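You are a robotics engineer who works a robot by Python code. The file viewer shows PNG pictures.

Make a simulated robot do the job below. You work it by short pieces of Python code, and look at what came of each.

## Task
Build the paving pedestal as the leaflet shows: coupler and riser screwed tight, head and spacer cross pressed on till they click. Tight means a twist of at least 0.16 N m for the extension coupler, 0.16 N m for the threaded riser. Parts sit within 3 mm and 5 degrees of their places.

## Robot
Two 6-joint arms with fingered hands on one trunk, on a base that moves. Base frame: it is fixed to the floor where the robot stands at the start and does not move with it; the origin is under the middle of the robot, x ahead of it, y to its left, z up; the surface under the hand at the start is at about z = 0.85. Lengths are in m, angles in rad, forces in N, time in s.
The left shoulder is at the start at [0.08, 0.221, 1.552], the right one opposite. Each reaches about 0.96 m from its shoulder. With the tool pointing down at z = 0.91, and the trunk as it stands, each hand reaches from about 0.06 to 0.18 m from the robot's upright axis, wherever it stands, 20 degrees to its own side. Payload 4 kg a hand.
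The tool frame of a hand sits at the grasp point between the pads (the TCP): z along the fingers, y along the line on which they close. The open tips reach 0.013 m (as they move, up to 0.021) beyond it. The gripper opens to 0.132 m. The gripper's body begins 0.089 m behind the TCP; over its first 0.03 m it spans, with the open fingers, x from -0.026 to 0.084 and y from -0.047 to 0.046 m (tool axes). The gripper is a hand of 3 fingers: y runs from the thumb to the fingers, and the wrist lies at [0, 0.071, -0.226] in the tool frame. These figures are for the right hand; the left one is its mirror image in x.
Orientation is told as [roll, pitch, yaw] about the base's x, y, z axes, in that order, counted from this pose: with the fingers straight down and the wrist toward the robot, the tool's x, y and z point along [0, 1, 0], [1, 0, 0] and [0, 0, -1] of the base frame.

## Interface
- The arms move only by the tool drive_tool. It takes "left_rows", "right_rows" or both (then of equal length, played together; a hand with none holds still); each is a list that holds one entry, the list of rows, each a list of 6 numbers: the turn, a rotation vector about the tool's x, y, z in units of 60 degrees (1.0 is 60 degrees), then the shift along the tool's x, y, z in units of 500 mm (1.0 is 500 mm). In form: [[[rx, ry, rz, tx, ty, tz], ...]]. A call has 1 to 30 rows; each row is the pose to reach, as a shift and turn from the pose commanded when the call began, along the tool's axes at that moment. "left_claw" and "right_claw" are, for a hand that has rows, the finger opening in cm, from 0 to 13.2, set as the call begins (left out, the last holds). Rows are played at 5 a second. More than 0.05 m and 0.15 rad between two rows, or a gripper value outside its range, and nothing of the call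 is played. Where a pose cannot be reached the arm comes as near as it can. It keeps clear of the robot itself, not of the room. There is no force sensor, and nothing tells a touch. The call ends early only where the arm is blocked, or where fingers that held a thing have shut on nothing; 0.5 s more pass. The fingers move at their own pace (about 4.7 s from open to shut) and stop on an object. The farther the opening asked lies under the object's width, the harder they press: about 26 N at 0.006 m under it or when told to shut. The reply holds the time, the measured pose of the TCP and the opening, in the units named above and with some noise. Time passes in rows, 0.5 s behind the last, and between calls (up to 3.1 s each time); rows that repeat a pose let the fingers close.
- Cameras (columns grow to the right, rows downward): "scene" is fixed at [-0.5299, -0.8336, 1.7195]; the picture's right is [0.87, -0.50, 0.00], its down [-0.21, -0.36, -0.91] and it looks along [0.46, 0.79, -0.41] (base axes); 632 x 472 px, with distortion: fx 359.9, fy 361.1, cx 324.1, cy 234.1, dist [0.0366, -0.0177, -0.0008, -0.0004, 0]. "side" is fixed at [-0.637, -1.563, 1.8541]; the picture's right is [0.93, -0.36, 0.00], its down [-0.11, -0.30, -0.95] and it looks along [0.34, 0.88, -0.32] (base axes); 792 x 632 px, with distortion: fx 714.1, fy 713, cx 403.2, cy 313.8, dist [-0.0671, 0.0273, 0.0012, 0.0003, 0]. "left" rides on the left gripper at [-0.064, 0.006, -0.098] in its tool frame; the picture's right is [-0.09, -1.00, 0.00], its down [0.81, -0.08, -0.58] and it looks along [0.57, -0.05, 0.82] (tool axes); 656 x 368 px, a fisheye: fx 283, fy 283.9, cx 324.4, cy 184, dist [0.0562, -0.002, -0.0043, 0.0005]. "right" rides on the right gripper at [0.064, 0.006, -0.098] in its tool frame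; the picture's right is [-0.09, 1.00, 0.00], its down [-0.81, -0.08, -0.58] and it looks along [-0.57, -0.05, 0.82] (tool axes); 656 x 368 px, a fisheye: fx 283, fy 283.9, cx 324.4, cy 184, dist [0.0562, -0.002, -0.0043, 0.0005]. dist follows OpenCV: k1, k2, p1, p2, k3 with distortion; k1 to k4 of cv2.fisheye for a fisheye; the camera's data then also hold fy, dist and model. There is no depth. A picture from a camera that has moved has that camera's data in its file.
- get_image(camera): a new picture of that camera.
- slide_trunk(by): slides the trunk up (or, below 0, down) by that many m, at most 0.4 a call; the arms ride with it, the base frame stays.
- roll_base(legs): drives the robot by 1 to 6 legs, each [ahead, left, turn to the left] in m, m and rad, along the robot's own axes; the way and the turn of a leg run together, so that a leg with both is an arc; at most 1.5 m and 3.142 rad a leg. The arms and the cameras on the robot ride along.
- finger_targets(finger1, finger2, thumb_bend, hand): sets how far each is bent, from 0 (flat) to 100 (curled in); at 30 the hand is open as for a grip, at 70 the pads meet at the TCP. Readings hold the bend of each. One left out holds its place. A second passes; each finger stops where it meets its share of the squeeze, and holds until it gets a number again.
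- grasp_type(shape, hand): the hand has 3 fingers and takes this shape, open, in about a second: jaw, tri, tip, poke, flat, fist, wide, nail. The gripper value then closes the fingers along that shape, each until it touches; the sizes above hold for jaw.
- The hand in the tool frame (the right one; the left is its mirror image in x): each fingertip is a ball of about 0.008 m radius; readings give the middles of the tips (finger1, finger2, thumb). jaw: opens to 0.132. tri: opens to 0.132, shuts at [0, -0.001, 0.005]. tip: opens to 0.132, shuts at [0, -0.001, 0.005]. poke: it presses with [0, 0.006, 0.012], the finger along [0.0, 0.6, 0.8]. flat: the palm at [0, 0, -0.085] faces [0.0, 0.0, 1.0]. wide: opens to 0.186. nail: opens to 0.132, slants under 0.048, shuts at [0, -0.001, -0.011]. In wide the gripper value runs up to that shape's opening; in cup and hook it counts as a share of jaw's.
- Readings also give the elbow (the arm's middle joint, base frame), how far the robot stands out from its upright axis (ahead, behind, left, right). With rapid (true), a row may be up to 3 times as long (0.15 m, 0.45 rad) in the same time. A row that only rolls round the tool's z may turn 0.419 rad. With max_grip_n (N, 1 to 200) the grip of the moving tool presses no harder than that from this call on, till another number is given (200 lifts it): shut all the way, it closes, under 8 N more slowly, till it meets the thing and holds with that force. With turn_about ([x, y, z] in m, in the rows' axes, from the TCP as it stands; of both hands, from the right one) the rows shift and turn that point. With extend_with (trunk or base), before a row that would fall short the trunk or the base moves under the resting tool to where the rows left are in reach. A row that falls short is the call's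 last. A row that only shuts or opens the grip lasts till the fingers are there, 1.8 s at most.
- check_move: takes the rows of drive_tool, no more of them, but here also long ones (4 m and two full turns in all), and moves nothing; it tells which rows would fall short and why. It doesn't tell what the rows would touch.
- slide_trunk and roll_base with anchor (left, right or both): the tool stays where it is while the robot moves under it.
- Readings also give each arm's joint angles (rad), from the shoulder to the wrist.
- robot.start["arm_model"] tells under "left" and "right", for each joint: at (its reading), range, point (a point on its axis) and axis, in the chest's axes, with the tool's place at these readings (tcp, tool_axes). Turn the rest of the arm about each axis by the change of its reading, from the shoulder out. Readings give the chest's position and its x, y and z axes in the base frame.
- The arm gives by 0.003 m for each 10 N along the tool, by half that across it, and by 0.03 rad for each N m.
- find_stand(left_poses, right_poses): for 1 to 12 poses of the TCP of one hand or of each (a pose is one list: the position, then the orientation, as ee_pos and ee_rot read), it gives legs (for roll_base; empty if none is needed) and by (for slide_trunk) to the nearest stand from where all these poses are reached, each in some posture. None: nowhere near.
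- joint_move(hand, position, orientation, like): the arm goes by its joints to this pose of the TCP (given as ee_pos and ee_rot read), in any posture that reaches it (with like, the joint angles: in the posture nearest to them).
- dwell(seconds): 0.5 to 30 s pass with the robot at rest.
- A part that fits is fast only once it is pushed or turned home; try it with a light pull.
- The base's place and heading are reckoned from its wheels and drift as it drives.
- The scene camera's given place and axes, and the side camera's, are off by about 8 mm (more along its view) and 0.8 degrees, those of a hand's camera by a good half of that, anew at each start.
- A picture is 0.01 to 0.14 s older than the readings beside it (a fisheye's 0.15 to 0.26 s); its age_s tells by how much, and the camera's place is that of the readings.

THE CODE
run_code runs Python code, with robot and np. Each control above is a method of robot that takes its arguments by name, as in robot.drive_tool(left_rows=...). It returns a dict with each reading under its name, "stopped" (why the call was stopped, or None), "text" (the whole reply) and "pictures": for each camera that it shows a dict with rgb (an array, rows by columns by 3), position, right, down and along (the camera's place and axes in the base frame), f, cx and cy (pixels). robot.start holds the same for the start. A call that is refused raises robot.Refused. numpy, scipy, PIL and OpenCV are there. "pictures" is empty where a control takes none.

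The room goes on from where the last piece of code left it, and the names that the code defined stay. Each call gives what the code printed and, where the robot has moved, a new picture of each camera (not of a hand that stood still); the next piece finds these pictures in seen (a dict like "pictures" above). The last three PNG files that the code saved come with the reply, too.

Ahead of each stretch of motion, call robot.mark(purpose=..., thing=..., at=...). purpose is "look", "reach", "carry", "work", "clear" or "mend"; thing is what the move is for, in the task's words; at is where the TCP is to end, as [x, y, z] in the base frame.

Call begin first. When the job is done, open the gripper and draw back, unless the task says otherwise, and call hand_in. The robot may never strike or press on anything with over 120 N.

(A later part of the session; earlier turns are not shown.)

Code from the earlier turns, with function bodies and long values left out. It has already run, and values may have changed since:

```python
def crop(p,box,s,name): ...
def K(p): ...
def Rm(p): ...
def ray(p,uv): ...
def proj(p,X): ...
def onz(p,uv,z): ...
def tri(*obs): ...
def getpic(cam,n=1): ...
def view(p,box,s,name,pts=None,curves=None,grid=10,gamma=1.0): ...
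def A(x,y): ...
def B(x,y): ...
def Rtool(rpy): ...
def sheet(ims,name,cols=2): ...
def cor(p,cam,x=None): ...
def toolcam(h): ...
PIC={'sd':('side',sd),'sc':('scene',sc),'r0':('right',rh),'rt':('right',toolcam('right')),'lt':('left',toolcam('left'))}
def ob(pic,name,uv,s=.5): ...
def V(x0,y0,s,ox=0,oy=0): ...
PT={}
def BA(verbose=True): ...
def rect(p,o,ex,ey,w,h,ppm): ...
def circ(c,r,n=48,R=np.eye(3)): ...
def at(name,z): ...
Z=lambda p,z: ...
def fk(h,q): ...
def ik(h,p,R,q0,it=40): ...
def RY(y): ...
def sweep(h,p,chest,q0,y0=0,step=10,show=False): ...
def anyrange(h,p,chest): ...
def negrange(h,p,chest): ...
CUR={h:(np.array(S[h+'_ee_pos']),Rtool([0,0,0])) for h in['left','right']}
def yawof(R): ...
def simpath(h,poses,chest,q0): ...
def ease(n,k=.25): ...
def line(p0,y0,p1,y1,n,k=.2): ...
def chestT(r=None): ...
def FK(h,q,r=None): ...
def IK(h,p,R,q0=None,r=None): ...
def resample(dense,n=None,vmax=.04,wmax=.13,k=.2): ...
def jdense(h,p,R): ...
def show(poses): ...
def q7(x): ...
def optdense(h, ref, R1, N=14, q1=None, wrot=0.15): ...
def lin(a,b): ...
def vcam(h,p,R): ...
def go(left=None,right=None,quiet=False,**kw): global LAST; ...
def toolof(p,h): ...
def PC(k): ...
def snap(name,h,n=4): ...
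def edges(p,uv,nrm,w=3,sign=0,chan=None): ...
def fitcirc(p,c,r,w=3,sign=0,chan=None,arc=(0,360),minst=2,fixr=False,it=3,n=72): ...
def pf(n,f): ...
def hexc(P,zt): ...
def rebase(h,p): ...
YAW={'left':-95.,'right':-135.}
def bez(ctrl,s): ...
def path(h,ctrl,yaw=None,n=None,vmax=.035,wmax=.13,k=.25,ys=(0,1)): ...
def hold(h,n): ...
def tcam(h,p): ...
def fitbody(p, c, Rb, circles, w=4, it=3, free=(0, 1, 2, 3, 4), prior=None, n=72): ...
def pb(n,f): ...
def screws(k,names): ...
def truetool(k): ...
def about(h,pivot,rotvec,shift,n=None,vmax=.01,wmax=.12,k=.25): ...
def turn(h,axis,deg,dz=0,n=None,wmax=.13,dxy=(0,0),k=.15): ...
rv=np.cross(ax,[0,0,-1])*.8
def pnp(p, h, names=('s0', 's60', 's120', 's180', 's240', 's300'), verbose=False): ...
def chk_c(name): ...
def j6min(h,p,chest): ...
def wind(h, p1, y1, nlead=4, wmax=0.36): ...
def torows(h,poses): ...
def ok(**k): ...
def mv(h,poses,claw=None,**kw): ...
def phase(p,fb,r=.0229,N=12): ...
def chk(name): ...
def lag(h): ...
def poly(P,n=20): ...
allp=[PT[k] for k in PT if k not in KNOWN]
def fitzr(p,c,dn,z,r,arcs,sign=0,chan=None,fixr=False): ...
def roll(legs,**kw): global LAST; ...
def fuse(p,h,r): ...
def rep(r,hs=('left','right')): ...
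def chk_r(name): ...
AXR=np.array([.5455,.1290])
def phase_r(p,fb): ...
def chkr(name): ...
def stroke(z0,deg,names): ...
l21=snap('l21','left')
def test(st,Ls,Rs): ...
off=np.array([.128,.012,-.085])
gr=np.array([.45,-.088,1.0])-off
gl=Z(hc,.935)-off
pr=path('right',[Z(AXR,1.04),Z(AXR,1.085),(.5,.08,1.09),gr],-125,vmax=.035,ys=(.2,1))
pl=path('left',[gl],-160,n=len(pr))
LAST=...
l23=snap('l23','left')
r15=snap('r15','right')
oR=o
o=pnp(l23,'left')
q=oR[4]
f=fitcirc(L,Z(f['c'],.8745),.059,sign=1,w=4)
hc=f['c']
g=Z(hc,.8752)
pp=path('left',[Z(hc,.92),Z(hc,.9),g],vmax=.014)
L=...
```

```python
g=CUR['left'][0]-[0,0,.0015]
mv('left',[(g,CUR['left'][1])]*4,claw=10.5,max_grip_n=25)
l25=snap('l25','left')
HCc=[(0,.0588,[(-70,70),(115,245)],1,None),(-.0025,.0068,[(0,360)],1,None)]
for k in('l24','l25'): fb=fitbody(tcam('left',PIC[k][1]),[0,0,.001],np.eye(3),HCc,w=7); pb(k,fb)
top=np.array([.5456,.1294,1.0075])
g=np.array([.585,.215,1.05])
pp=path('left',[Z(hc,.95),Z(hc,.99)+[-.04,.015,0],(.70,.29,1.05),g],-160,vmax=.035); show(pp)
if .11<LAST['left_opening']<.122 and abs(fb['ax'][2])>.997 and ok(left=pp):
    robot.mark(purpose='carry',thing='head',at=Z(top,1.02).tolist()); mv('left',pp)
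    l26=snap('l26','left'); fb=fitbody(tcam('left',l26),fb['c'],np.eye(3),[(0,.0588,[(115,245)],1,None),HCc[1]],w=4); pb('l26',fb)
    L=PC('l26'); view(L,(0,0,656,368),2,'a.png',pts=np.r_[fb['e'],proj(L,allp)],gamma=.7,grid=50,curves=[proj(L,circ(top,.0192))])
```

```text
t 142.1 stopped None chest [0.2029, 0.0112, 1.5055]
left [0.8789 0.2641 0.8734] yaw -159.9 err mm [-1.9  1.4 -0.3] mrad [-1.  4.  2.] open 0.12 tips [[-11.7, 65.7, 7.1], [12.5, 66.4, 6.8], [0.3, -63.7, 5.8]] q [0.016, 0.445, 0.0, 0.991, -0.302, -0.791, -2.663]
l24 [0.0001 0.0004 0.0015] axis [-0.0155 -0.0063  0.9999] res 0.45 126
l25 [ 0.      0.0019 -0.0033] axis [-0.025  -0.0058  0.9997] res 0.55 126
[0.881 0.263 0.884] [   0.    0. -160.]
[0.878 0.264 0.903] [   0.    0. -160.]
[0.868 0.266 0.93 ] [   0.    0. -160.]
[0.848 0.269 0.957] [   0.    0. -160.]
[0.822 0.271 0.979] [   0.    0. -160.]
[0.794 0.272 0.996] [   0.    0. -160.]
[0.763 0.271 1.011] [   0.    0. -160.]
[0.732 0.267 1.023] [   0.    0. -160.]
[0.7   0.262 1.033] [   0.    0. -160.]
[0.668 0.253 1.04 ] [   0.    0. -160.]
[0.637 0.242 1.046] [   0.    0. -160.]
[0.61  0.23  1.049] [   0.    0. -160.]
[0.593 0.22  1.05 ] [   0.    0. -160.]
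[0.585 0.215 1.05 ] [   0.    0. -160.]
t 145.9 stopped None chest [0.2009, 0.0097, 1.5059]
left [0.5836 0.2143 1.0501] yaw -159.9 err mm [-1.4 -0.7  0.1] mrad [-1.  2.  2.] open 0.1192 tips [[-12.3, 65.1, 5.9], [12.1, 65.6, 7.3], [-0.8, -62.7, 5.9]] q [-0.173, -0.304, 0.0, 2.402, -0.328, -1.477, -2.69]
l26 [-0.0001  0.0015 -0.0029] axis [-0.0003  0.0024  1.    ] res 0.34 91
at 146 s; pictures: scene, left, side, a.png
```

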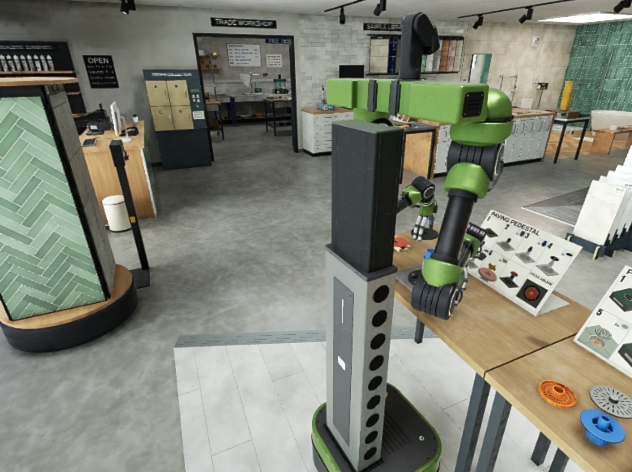

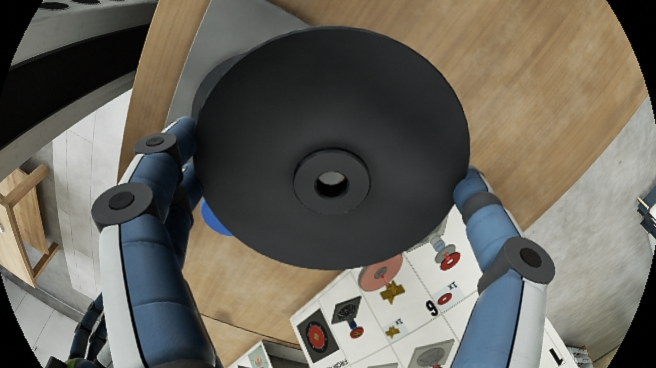

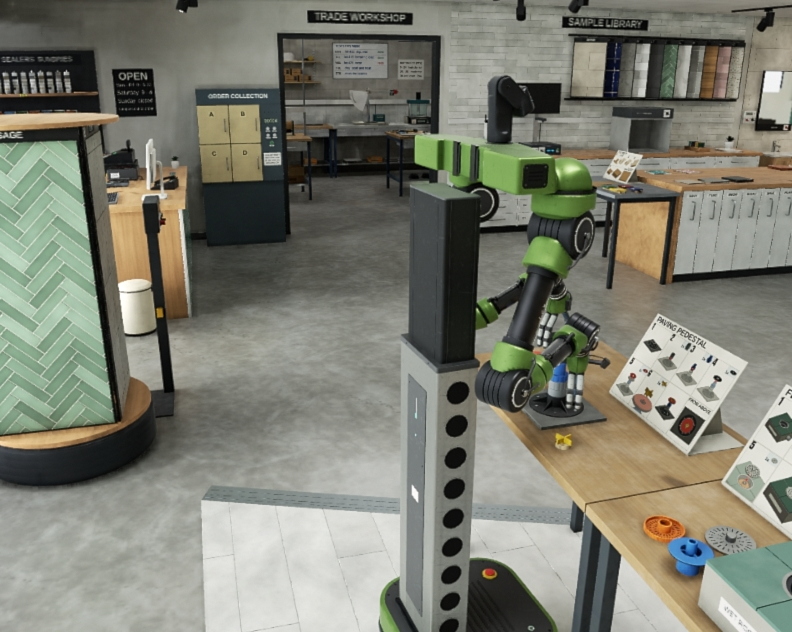

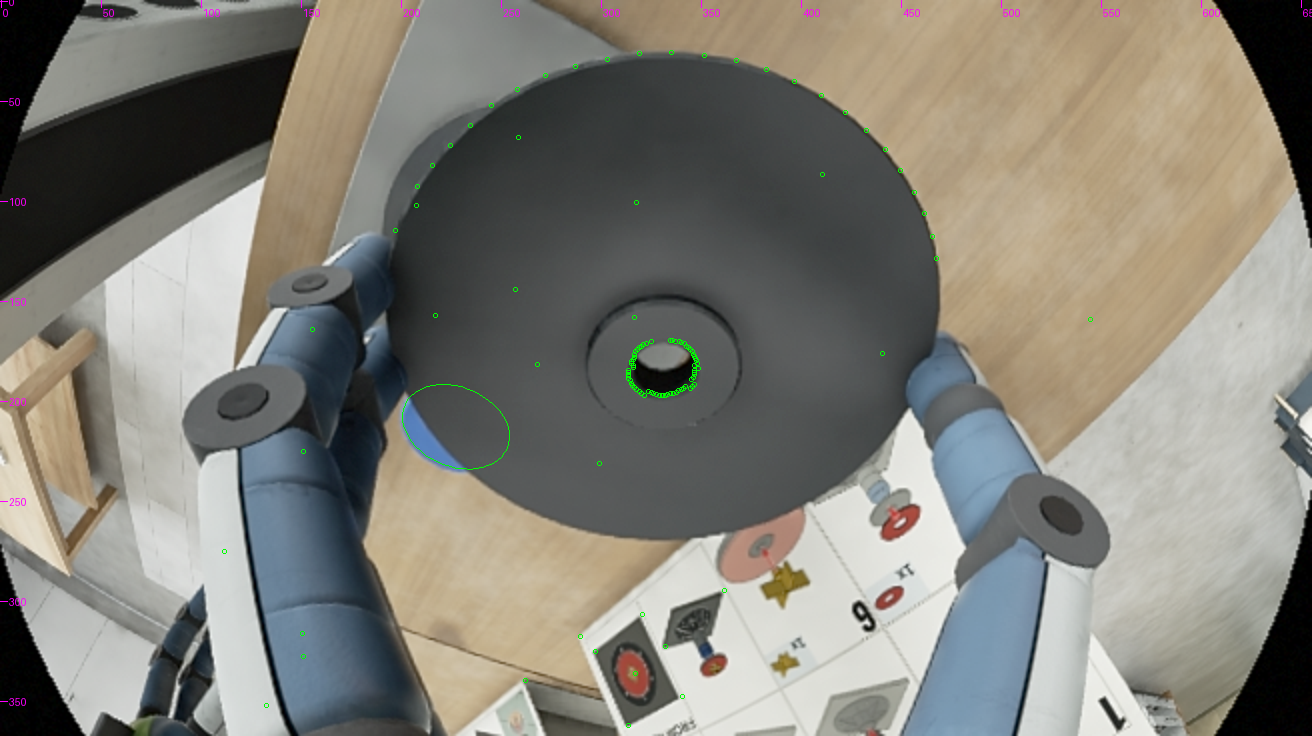

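```python
f=fitcirc(L,top-[0,0,.0005],.0196,sign=-1,chan=[-1,0,1],arc=(190,265),fixr=True); pf('post',f)
pf('plate',fitcirc(L,Z(PT['base_top'],.867),.0849,sign=1,arc=(140,185),fixr=True))
Tc=tcam('left',l26); HCc=[(0,.0588,[(-65,65),(115,245)],1,None),(-.0025,.0068,[(-80,80)],1,None),(-.0025,.0148,[(120,240)],-1,None)]
for k in('l24','l25','l26'): fb=fitbody(tcam('left',PIC[k][1]),[0,.001,-.001],np.eye(3),HCc,w=6); pb(k,fb)
sock=fb['c']+.024*np.array([0,0,1.]); err=l26['tcp'][0]-CUR['left'][0]; print(err)
g=Z(top-RY(-160)@sock-[-.001,-.0005,0],1.037)
pp=path('left',[Z(g,1.05),g],vmax=.022)
if ok(left=pp):
    mv('left',pp); l27=snap('l27','left'); r16=snap('r16','right',6); q=pnp(r16,'right')[4]
    a,R=l27['tcp']; c=a+R@fb['c']; print('head top centre',c)
    view(q,(0,190,130,368),7,'a.png',gamma=.55,curves=[proj(q,circ(top,.0192))]+[proj(q,circ(c-[0,0,z],r)) for z,r in((0,.0588),(.008,.0595),(.024,.025))])
    s3=cor(getpic('side',6),'side'); s4=cor(getpic('scene',6),'scene')
    sheet([view(p,bx,sc_,None,gamma=.7,curves=[proj(p,circ(top,.0192))]+[proj(p,circ(c-[0,0,z],r)) for z,r in((0,.0588),(.024,.025))]) for p,bx,sc_ in((s3,(535,335,590,390),11),(s4,(410,230,455,275),13))],'b.png')
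```

```text
post [0.5456 0.1273 1.007 ] r 0.0196 res 0.09 15
plate [0.5454 0.1286 0.867 ] r 0.0849 res 0.06 9
l24 [-0.      0.0005  0.0016] axis [-0.0091 -0.0105  0.9999] res 0.35 108
l25 [-0.0002  0.0017 -0.0026] axis [-0.0078 -0.0094  0.9999] res 0.42 108
l26 [-0.0001  0.0016 -0.0025] axis [-0.0016 -0.0133  0.9999] res 0.40 108
[-0.0015 -0.0011  0.0007]
t 147.6 stopped None chest [0.2008, 0.0096, 1.5059]
left [0.5475 0.1293 1.0355] yaw -159.8 err mm [-0.6 -1.  -1.5] mrad [0. 0. 4.] open 0.1192 tips [[-12.3, 65.1, 5.9], [12.1, 65.6, 7.3], [-0.8, -62.7, 5.9]] q [-0.565, -0.332, 0.0, 2.379, -0.536, -1.576, -2.358]
head top centre [0.5461 0.1292 1.0393]
at 148 s; pictures: scene, left, side, a.png, b.png
```

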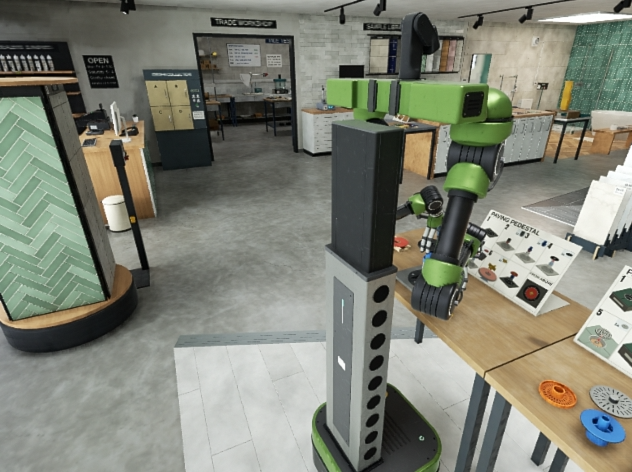

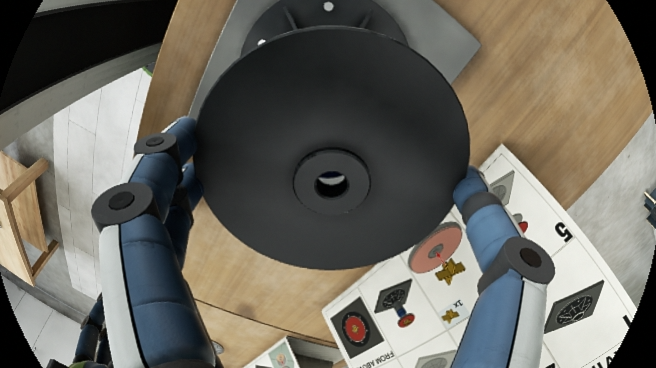

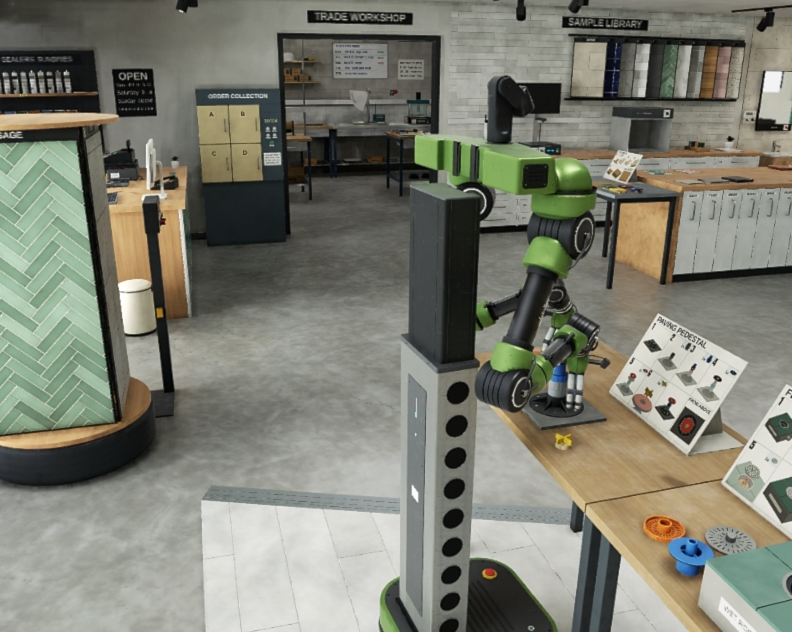

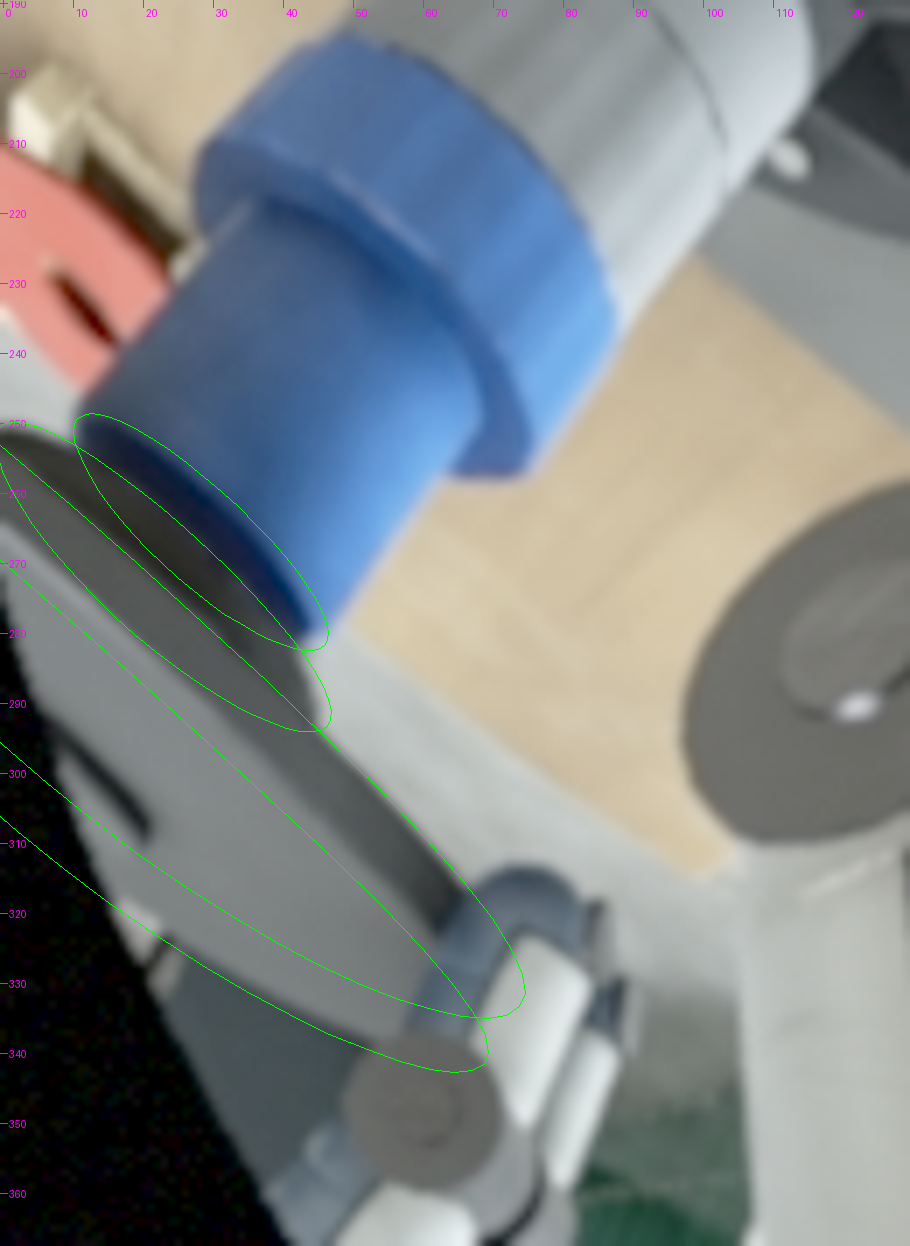

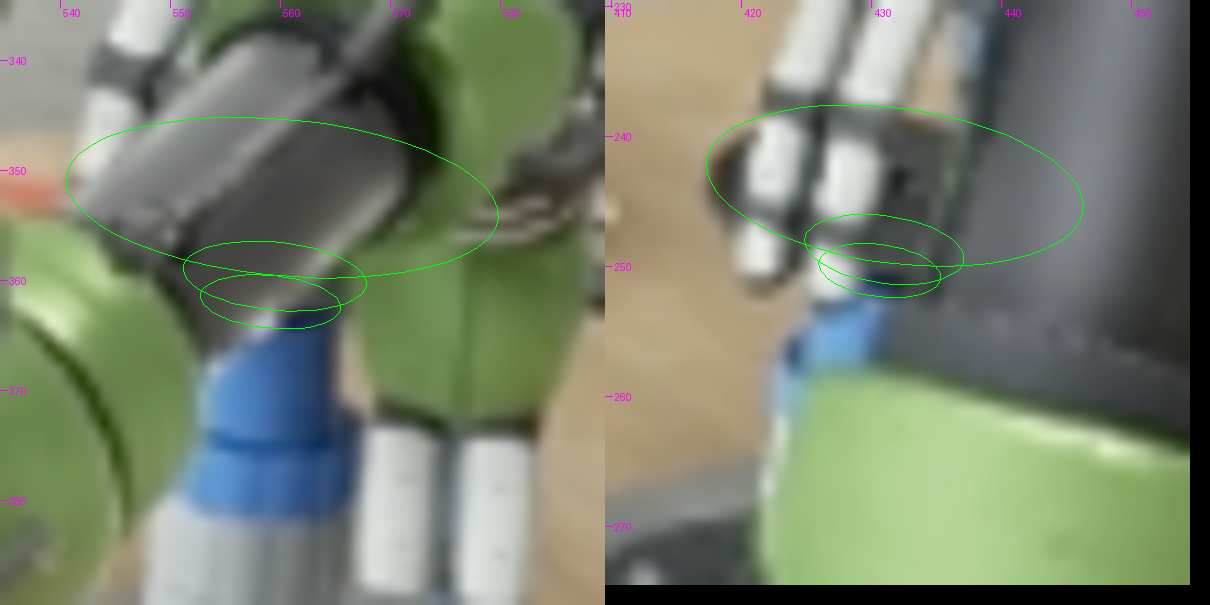

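```python
L=PC('l27'); f=fitcirc(L,PT['s60'],.004,sign=-1,w=3); print('screw',f['c']-PT['s60']); f2=fitcirc(L,Z(PT['base_top'],.867),.0849,sign=1,arc=[(0,35),(95,135)],fixr=True); pf('plate',f2)
pl_=np.mean([top[:2]+(f['c']-PT['s60'])[:2],f2['c'][:2],[.5456,.128]],0); d=np.clip(pl_-c[:2]-[.0003,0],-.002,.002); print(d)
p0=CUR['left'][0]; g=p0+[d[0],d[1],-.018]
pp=path('left',[p0+[d[0],d[1],-.003],p0+[d[0],d[1],-.008],g],vmax=.004); mv('left',pp)
HH={'c':fb['c']}
def chk_h(name):
    p=snap(name,'left',3); fb=fitbody(tcam('left',p),HH['c'],np.eye(3),HCc,w=6); HH['c']=fb['c']; pb('in hand',fb); a,R=p['tcp']; c=a+R@fb['c']; print('tcp',a,'head top',c,'axis',R@fb['ax'])
    q2=dict(q); q2['rgb']=getpic('right',4)['rgb']; rv.append(view(q2,(0,190,130,368),5,None,gamma=.55)); sheet(rv[-2:],'a.png'); return q2
rv=[view(q,(0,190,130,368),5,None,gamma=.55)]
q2=chk_h('l28')
```

```text
screw [ 0.0037 -0.0289  0.    ]
numpy/_core/fromnumeric.py:3860: RuntimeWarning: Mean of empty slice.
  return _methods._mean(a, axis=axis, dtype=dtype,
numpy/_core/_methods.py:144: RuntimeWarning: invalid value encountered in scalar divide
  ret = ret.dtype.type(ret / rcount)
plate [0.546  0.1291 0.867 ] r 0.0849 res nan 0
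[ 0.0006 -0.002 ]
t 149.1 stopped None chest [0.2002, 0.0122, 1.5066]
left [0.547  0.1286 1.0211] yaw -159.9 err mm [-1.7  0.3  2.1] mrad [1. 0. 2.] open 0.1188 tips [[-12.3, 65.1, 5.9], [12.1, 65.6, 7.3], [0.1, -63.1, 5.3]] q [-0.571, -0.342, 0.0, 2.339, -0.539, -1.534, -2.33]
in hand [-0.0001  0.0015 -0.0028] axis [-0.0847 -0.0111  0.9963] res 0.32 108
tcp [0.5469 0.1285 1.0214] head top [0.5454 0.1281 1.0242] axis [-0.0193  0.0842 -0.9963]
at 149 s; pictures: scene, left, side, a.png
```

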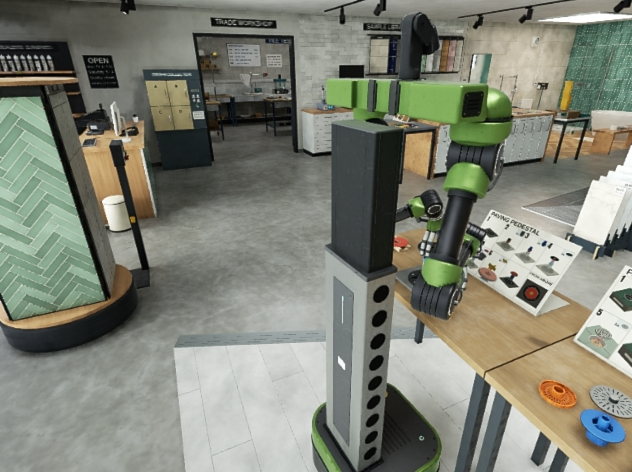

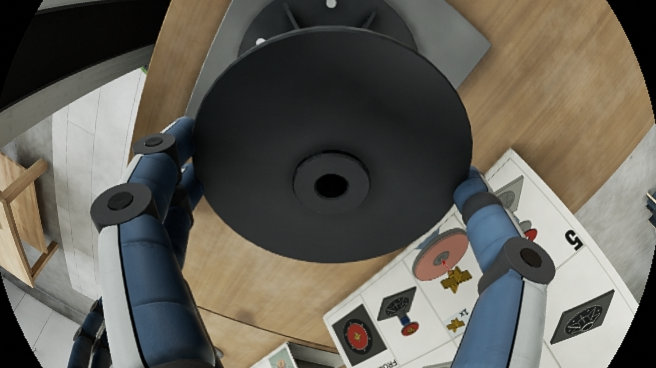

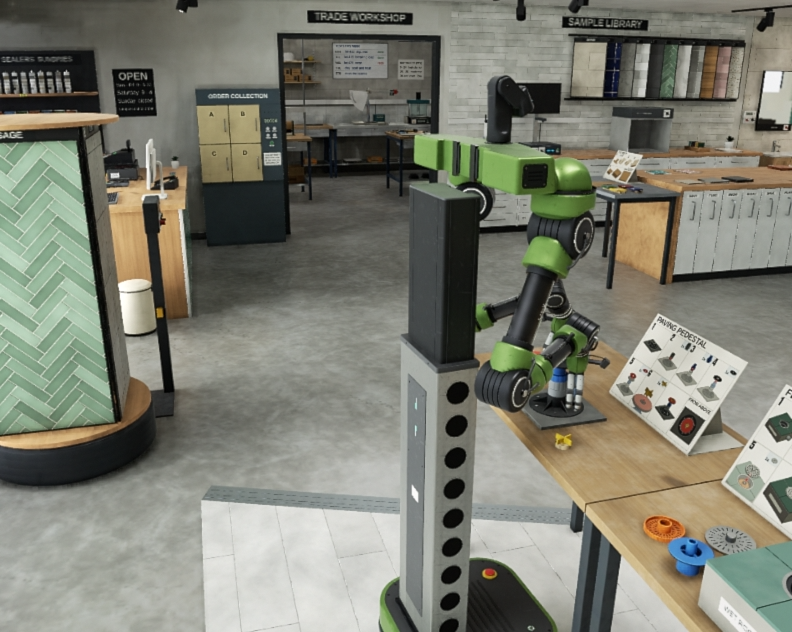

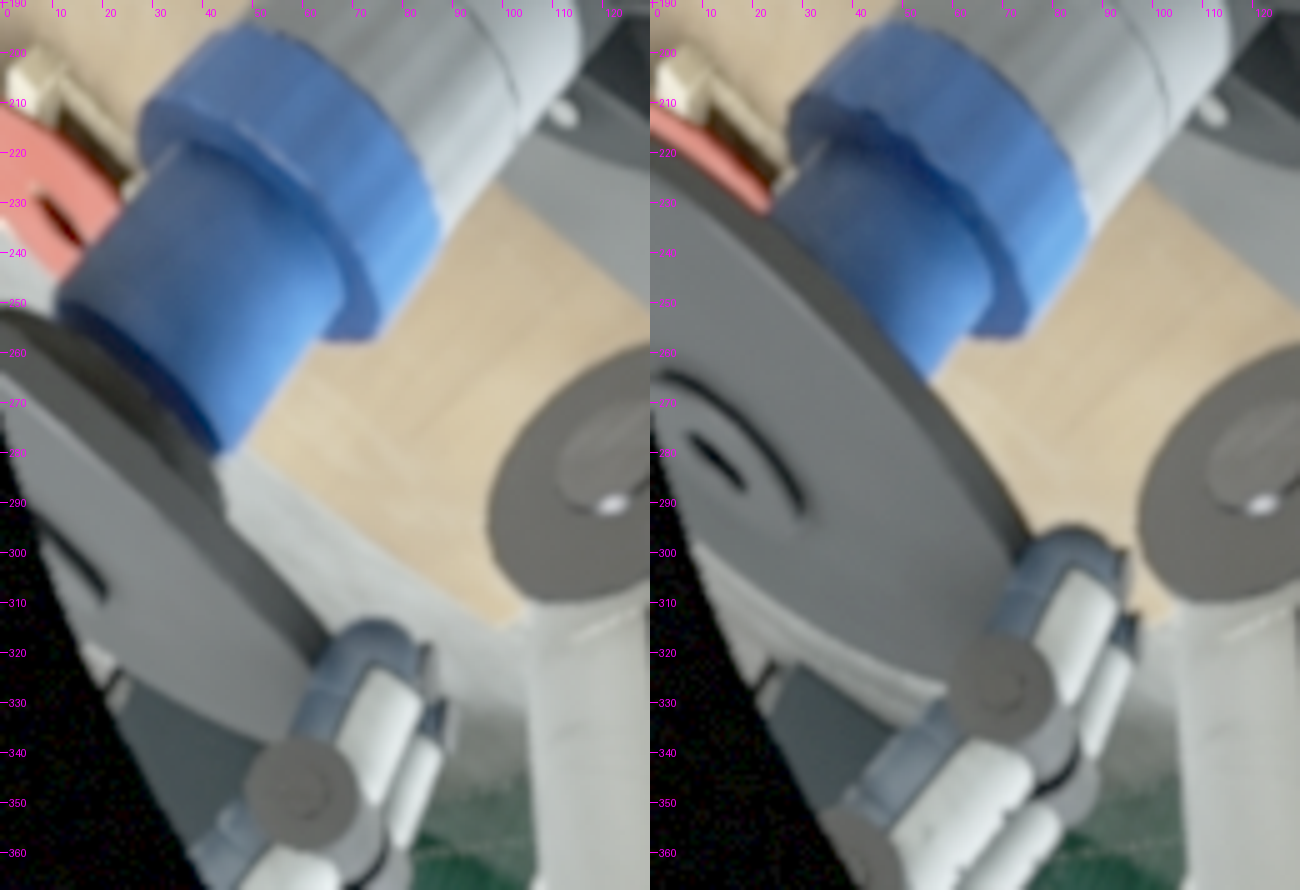

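```python
g=CUR['left'][0]+[-.0003,.0019,0]
robot.mark(purpose='mend',thing='head',at=g.tolist()); mv('left',path('left',[g],n=2))
q2=chk_h('l29')
```

```text
t 149.8 stopped None chest [0.2001, 0.0117, 1.5065]
left [0.5475 0.1294 1.0192] yaw -159.9 err mm [-0.9 -0.8  0.2] mrad [0. 0. 2.] open 0.1187 tips [[-12.3, 65.1, 5.9], [12.1, 65.6, 7.3], [0.1, -63.1, 5.3]] q [-0.564, -0.347, 0.0, 2.34, -0.536, -1.529, -2.332]
in hand [-0.0001  0.0014 -0.0031] axis [-0.0734 -0.0116  0.9972] res 0.46 108
tcp [0.5472 0.1292 1.0208] head top [0.5458 0.1288 1.0239] axis [-0.014   0.0722 -0.9973]
at 150 s; pictures: scene, side, a.png
```

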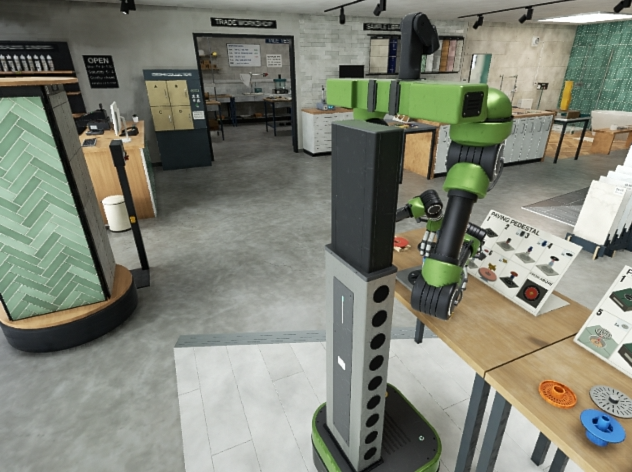

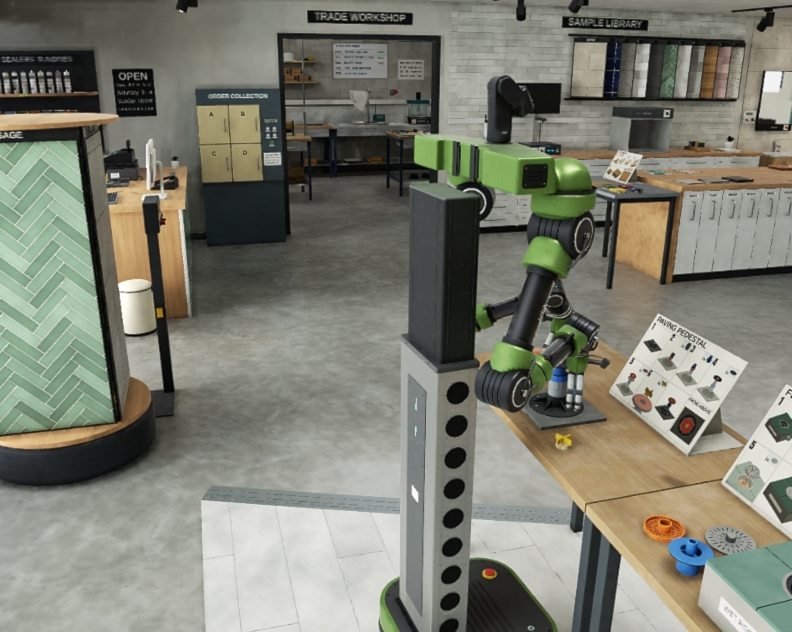

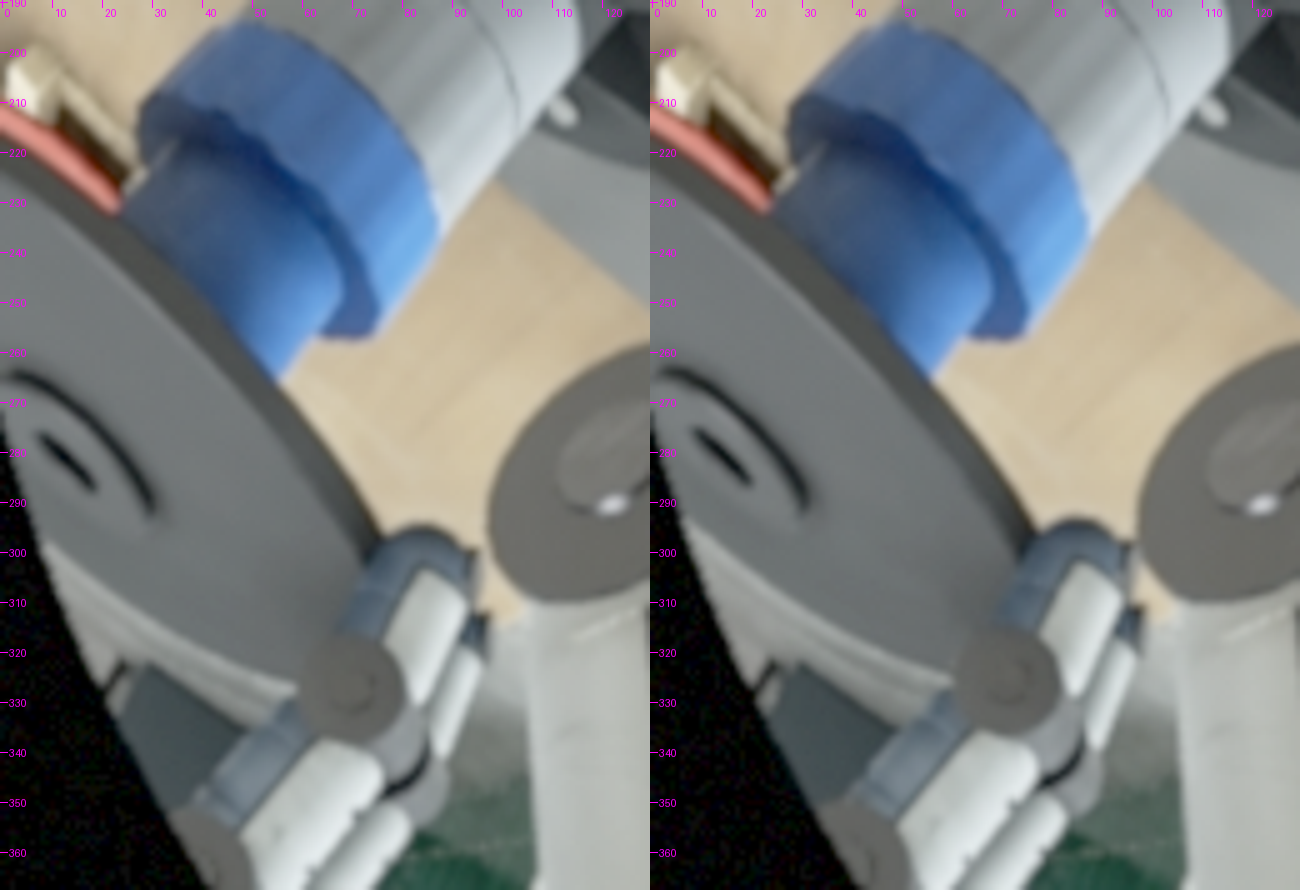

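```python
axw=np.array([-.014,.0722,-.9973]); piv=np.array([.5462,.1304,1.006])
pp=about('left',piv,np.cross(axw,[0,0,-1]),[0,0,-.004],n=4)
mv('left',pp); q2=chk_h('l30')
```

```text
t 151.2 stopped None chest [0.1999, 0.0117, 1.5066]
left [0.5466 0.1312 1.0177] yaw -159.9 err mm [-1.7  0.   2.7] mrad [ 0. -2.  3.] open 0.1183 tips [[-12.3, 65.1, 5.9], [12.1, 65.6, 7.3], [0.1, -63.1, 5.3]] q [-0.506, -0.386, 0.0, 2.361, -0.463, -1.452, -2.327]
in hand [ 0.0001  0.0015 -0.0033] axis [-0.0715 -0.0099  0.9974] res 0.46 108
tcp [0.5463 0.1306 1.0186] head top [0.5449 0.1303 1.0219] axis [ 0.0007 -0.0023 -1.    ]
at 151 s; pictures: scene, left, side, a.png
```

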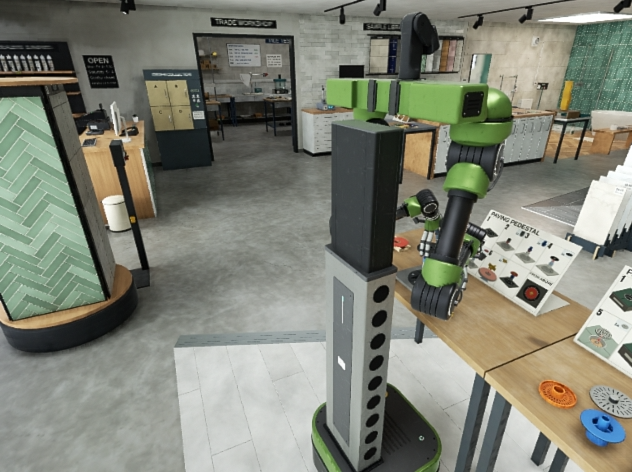

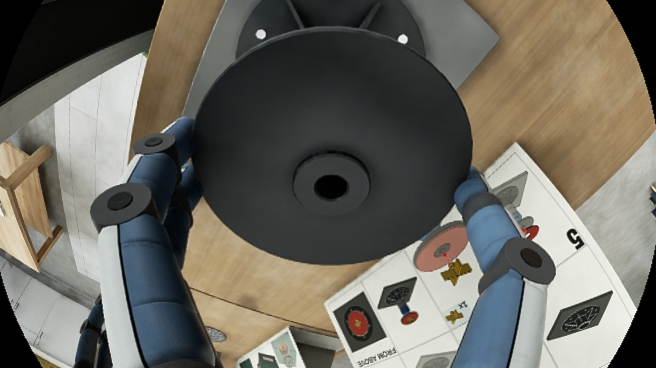

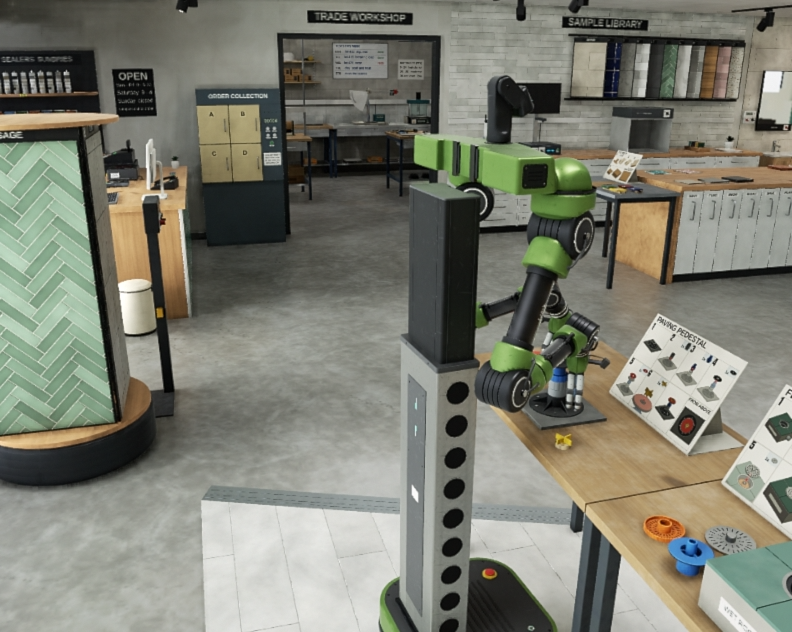

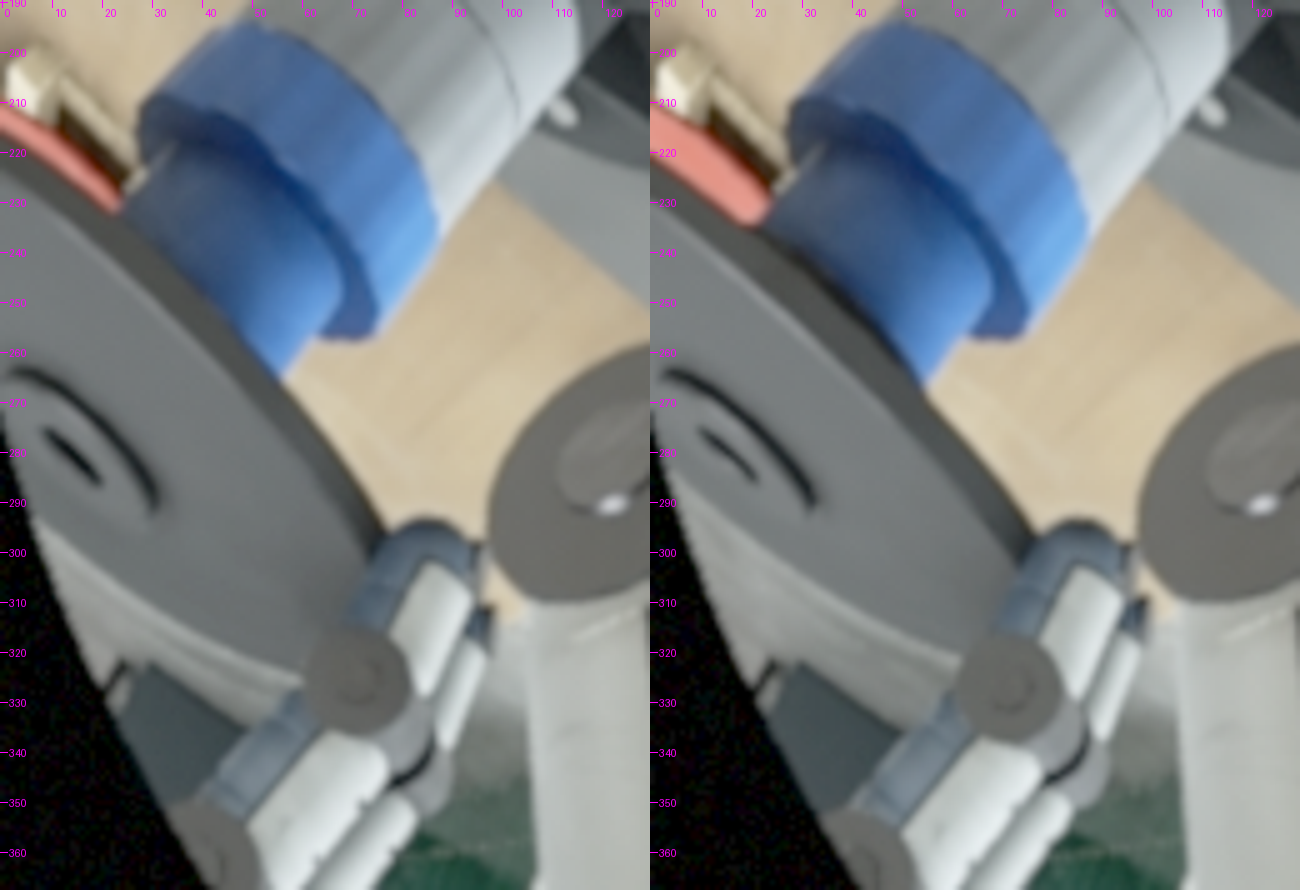

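```python
g=CUR['left'][0]+[.0003,-.0004,-.008]
robot.mark(purpose='work',thing='head',at=g.tolist()); mv('left',path('left',[g],n=4)); q2=chk_h('l31')
```

```text
t 152.3 stopped None chest [0.1997, 0.011, 1.5054]
left [0.5461 0.1298 1.013 ] yaw -159.9 err mm [-2.5 -1.   6. ] mrad [-8. -3.  2.] open 0.117 tips [[-12.3, 65.1, 5.9], [12.9, 65.4, 6.0], [0.1, -63.1, 5.3]] q [-0.557, -0.356, 0.0, 2.325, -0.529, -1.499, -2.32]
in hand [-0.0001  0.0018 -0.0038] axis [-0.0364 -0.01    0.9993] res 0.37 108
tcp [0.547  0.1295 1.0136] head top [0.5453 0.129  1.0174] axis [-0.      0.0307 -0.9995]
at 152 s; pictures: scene, left, side, a.png
```

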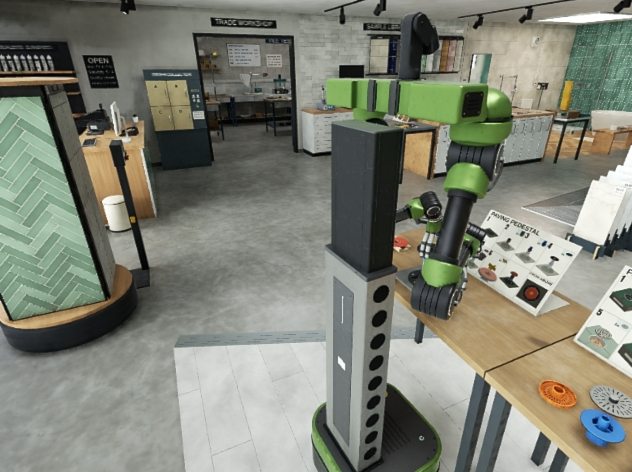

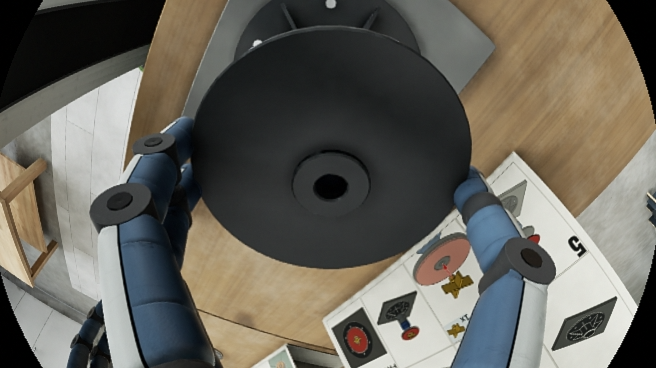

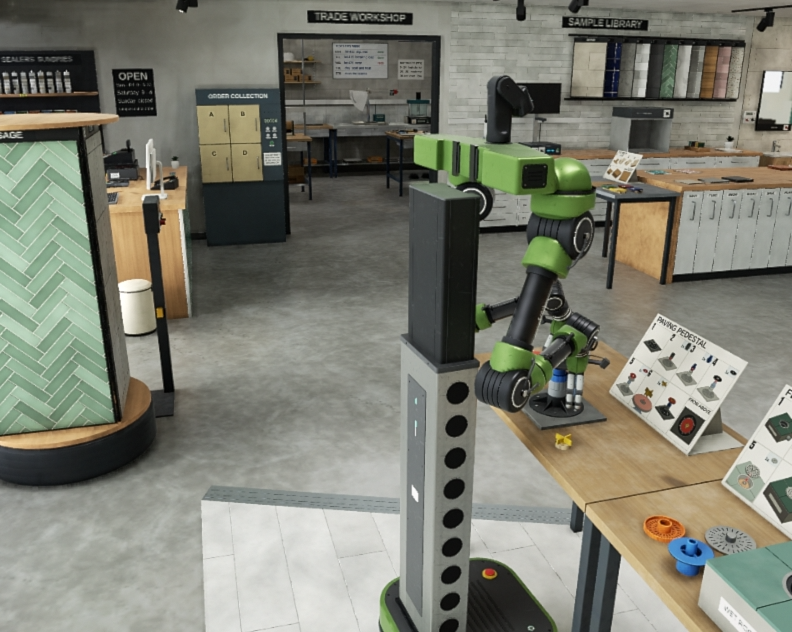

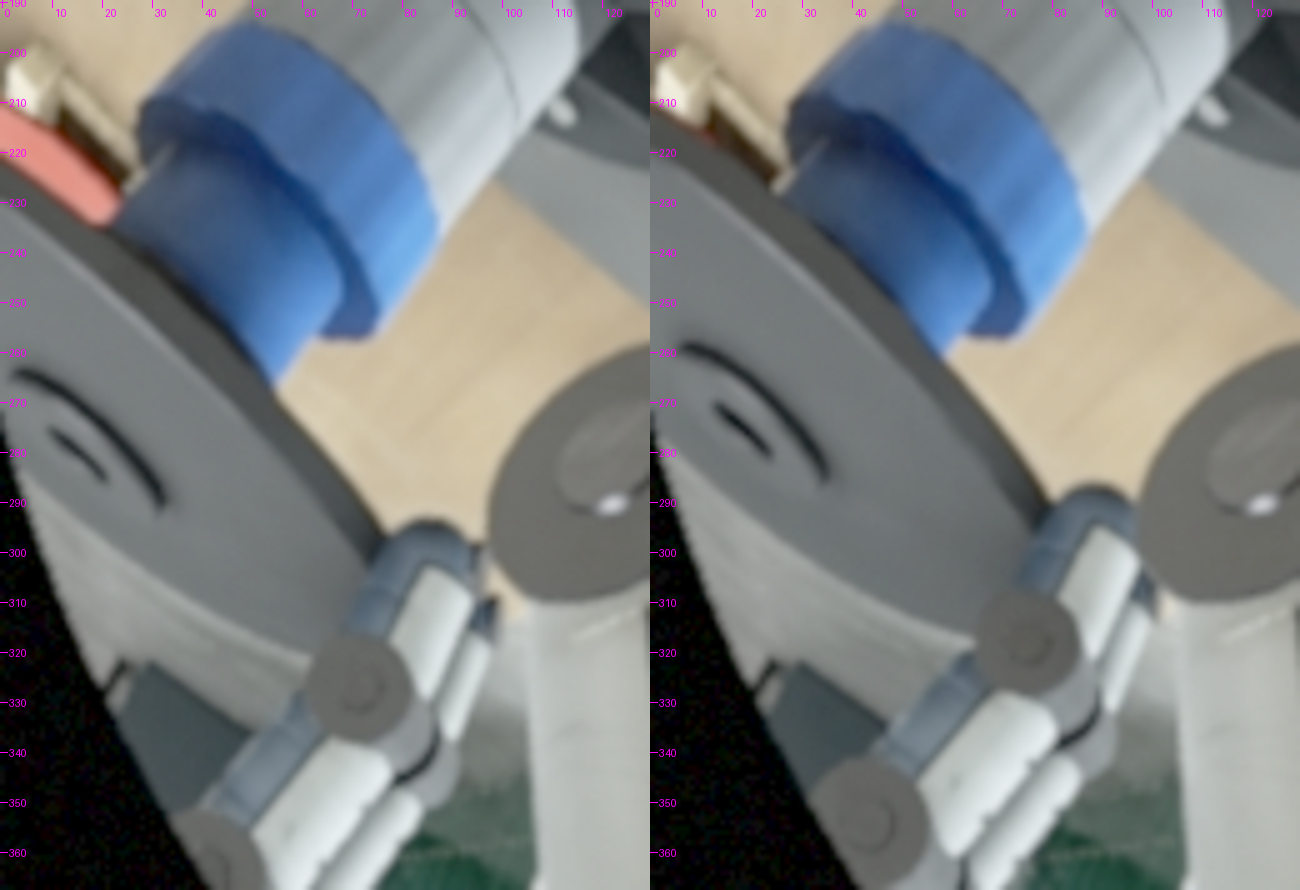

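```python
def headz(q2,z0):
    f=fitbody(q2,[.5456,.1294,z0],np.diag([1.,-1,-1]),[(0,.0588,[(-150,-60)],1,None),(0,.0588,[(85,150)],-1,None),(.008,.0595,[(78,100),(130,165)],1,None)],w=4,free=(2,3,4)); pb('head by right cam',f); return f
headz(q2,1.017)
pp=about('left',[.546,.130,1.008],[-.02,0,0],[0,0,-.006],n=3)
mv('left',pp); q2=chk_h('l32'); f=headz(q2,1.016)
view(q2,(0,190,130,368),6,'b.png',gamma=.55,pts=f['e'],curves=f['curves'])
```

```text
head by right cam [0.5456 0.1294 1.0148] axis [-0.0025  0.0242 -0.9997] res 0.44 38
t 153.3 stopped None chest [0.1992, 0.0111, 1.5055]
left [0.5482 0.1307 1.0106] yaw -159.7 err mm [-0.4 -0.   9.6] mrad [-4. -4.  5.] open 0.1151 tips [[-12.1, 65.9, 6.9], [12.9, 65.4, 6.0], [0.1, -63.1, 5.3]] q [-0.541, -0.365, 0.0, 2.323, -0.51, -1.478, -2.32]
in hand [-0.0002  0.0022 -0.0056] axis [-0.0286 -0.0114  0.9995] res 0.48 108
tcp [0.5481 0.1305 1.0115] head top [0.546  0.1301 1.0171] axis [ 0.0053  0.0059 -1.    ]
head by right cam [0.5456 0.1294 1.0135] axis [-0.0348  0.012  -0.9993] res 0.67 38
at 153 s; pictures: scene, side, a.png, b.png
```

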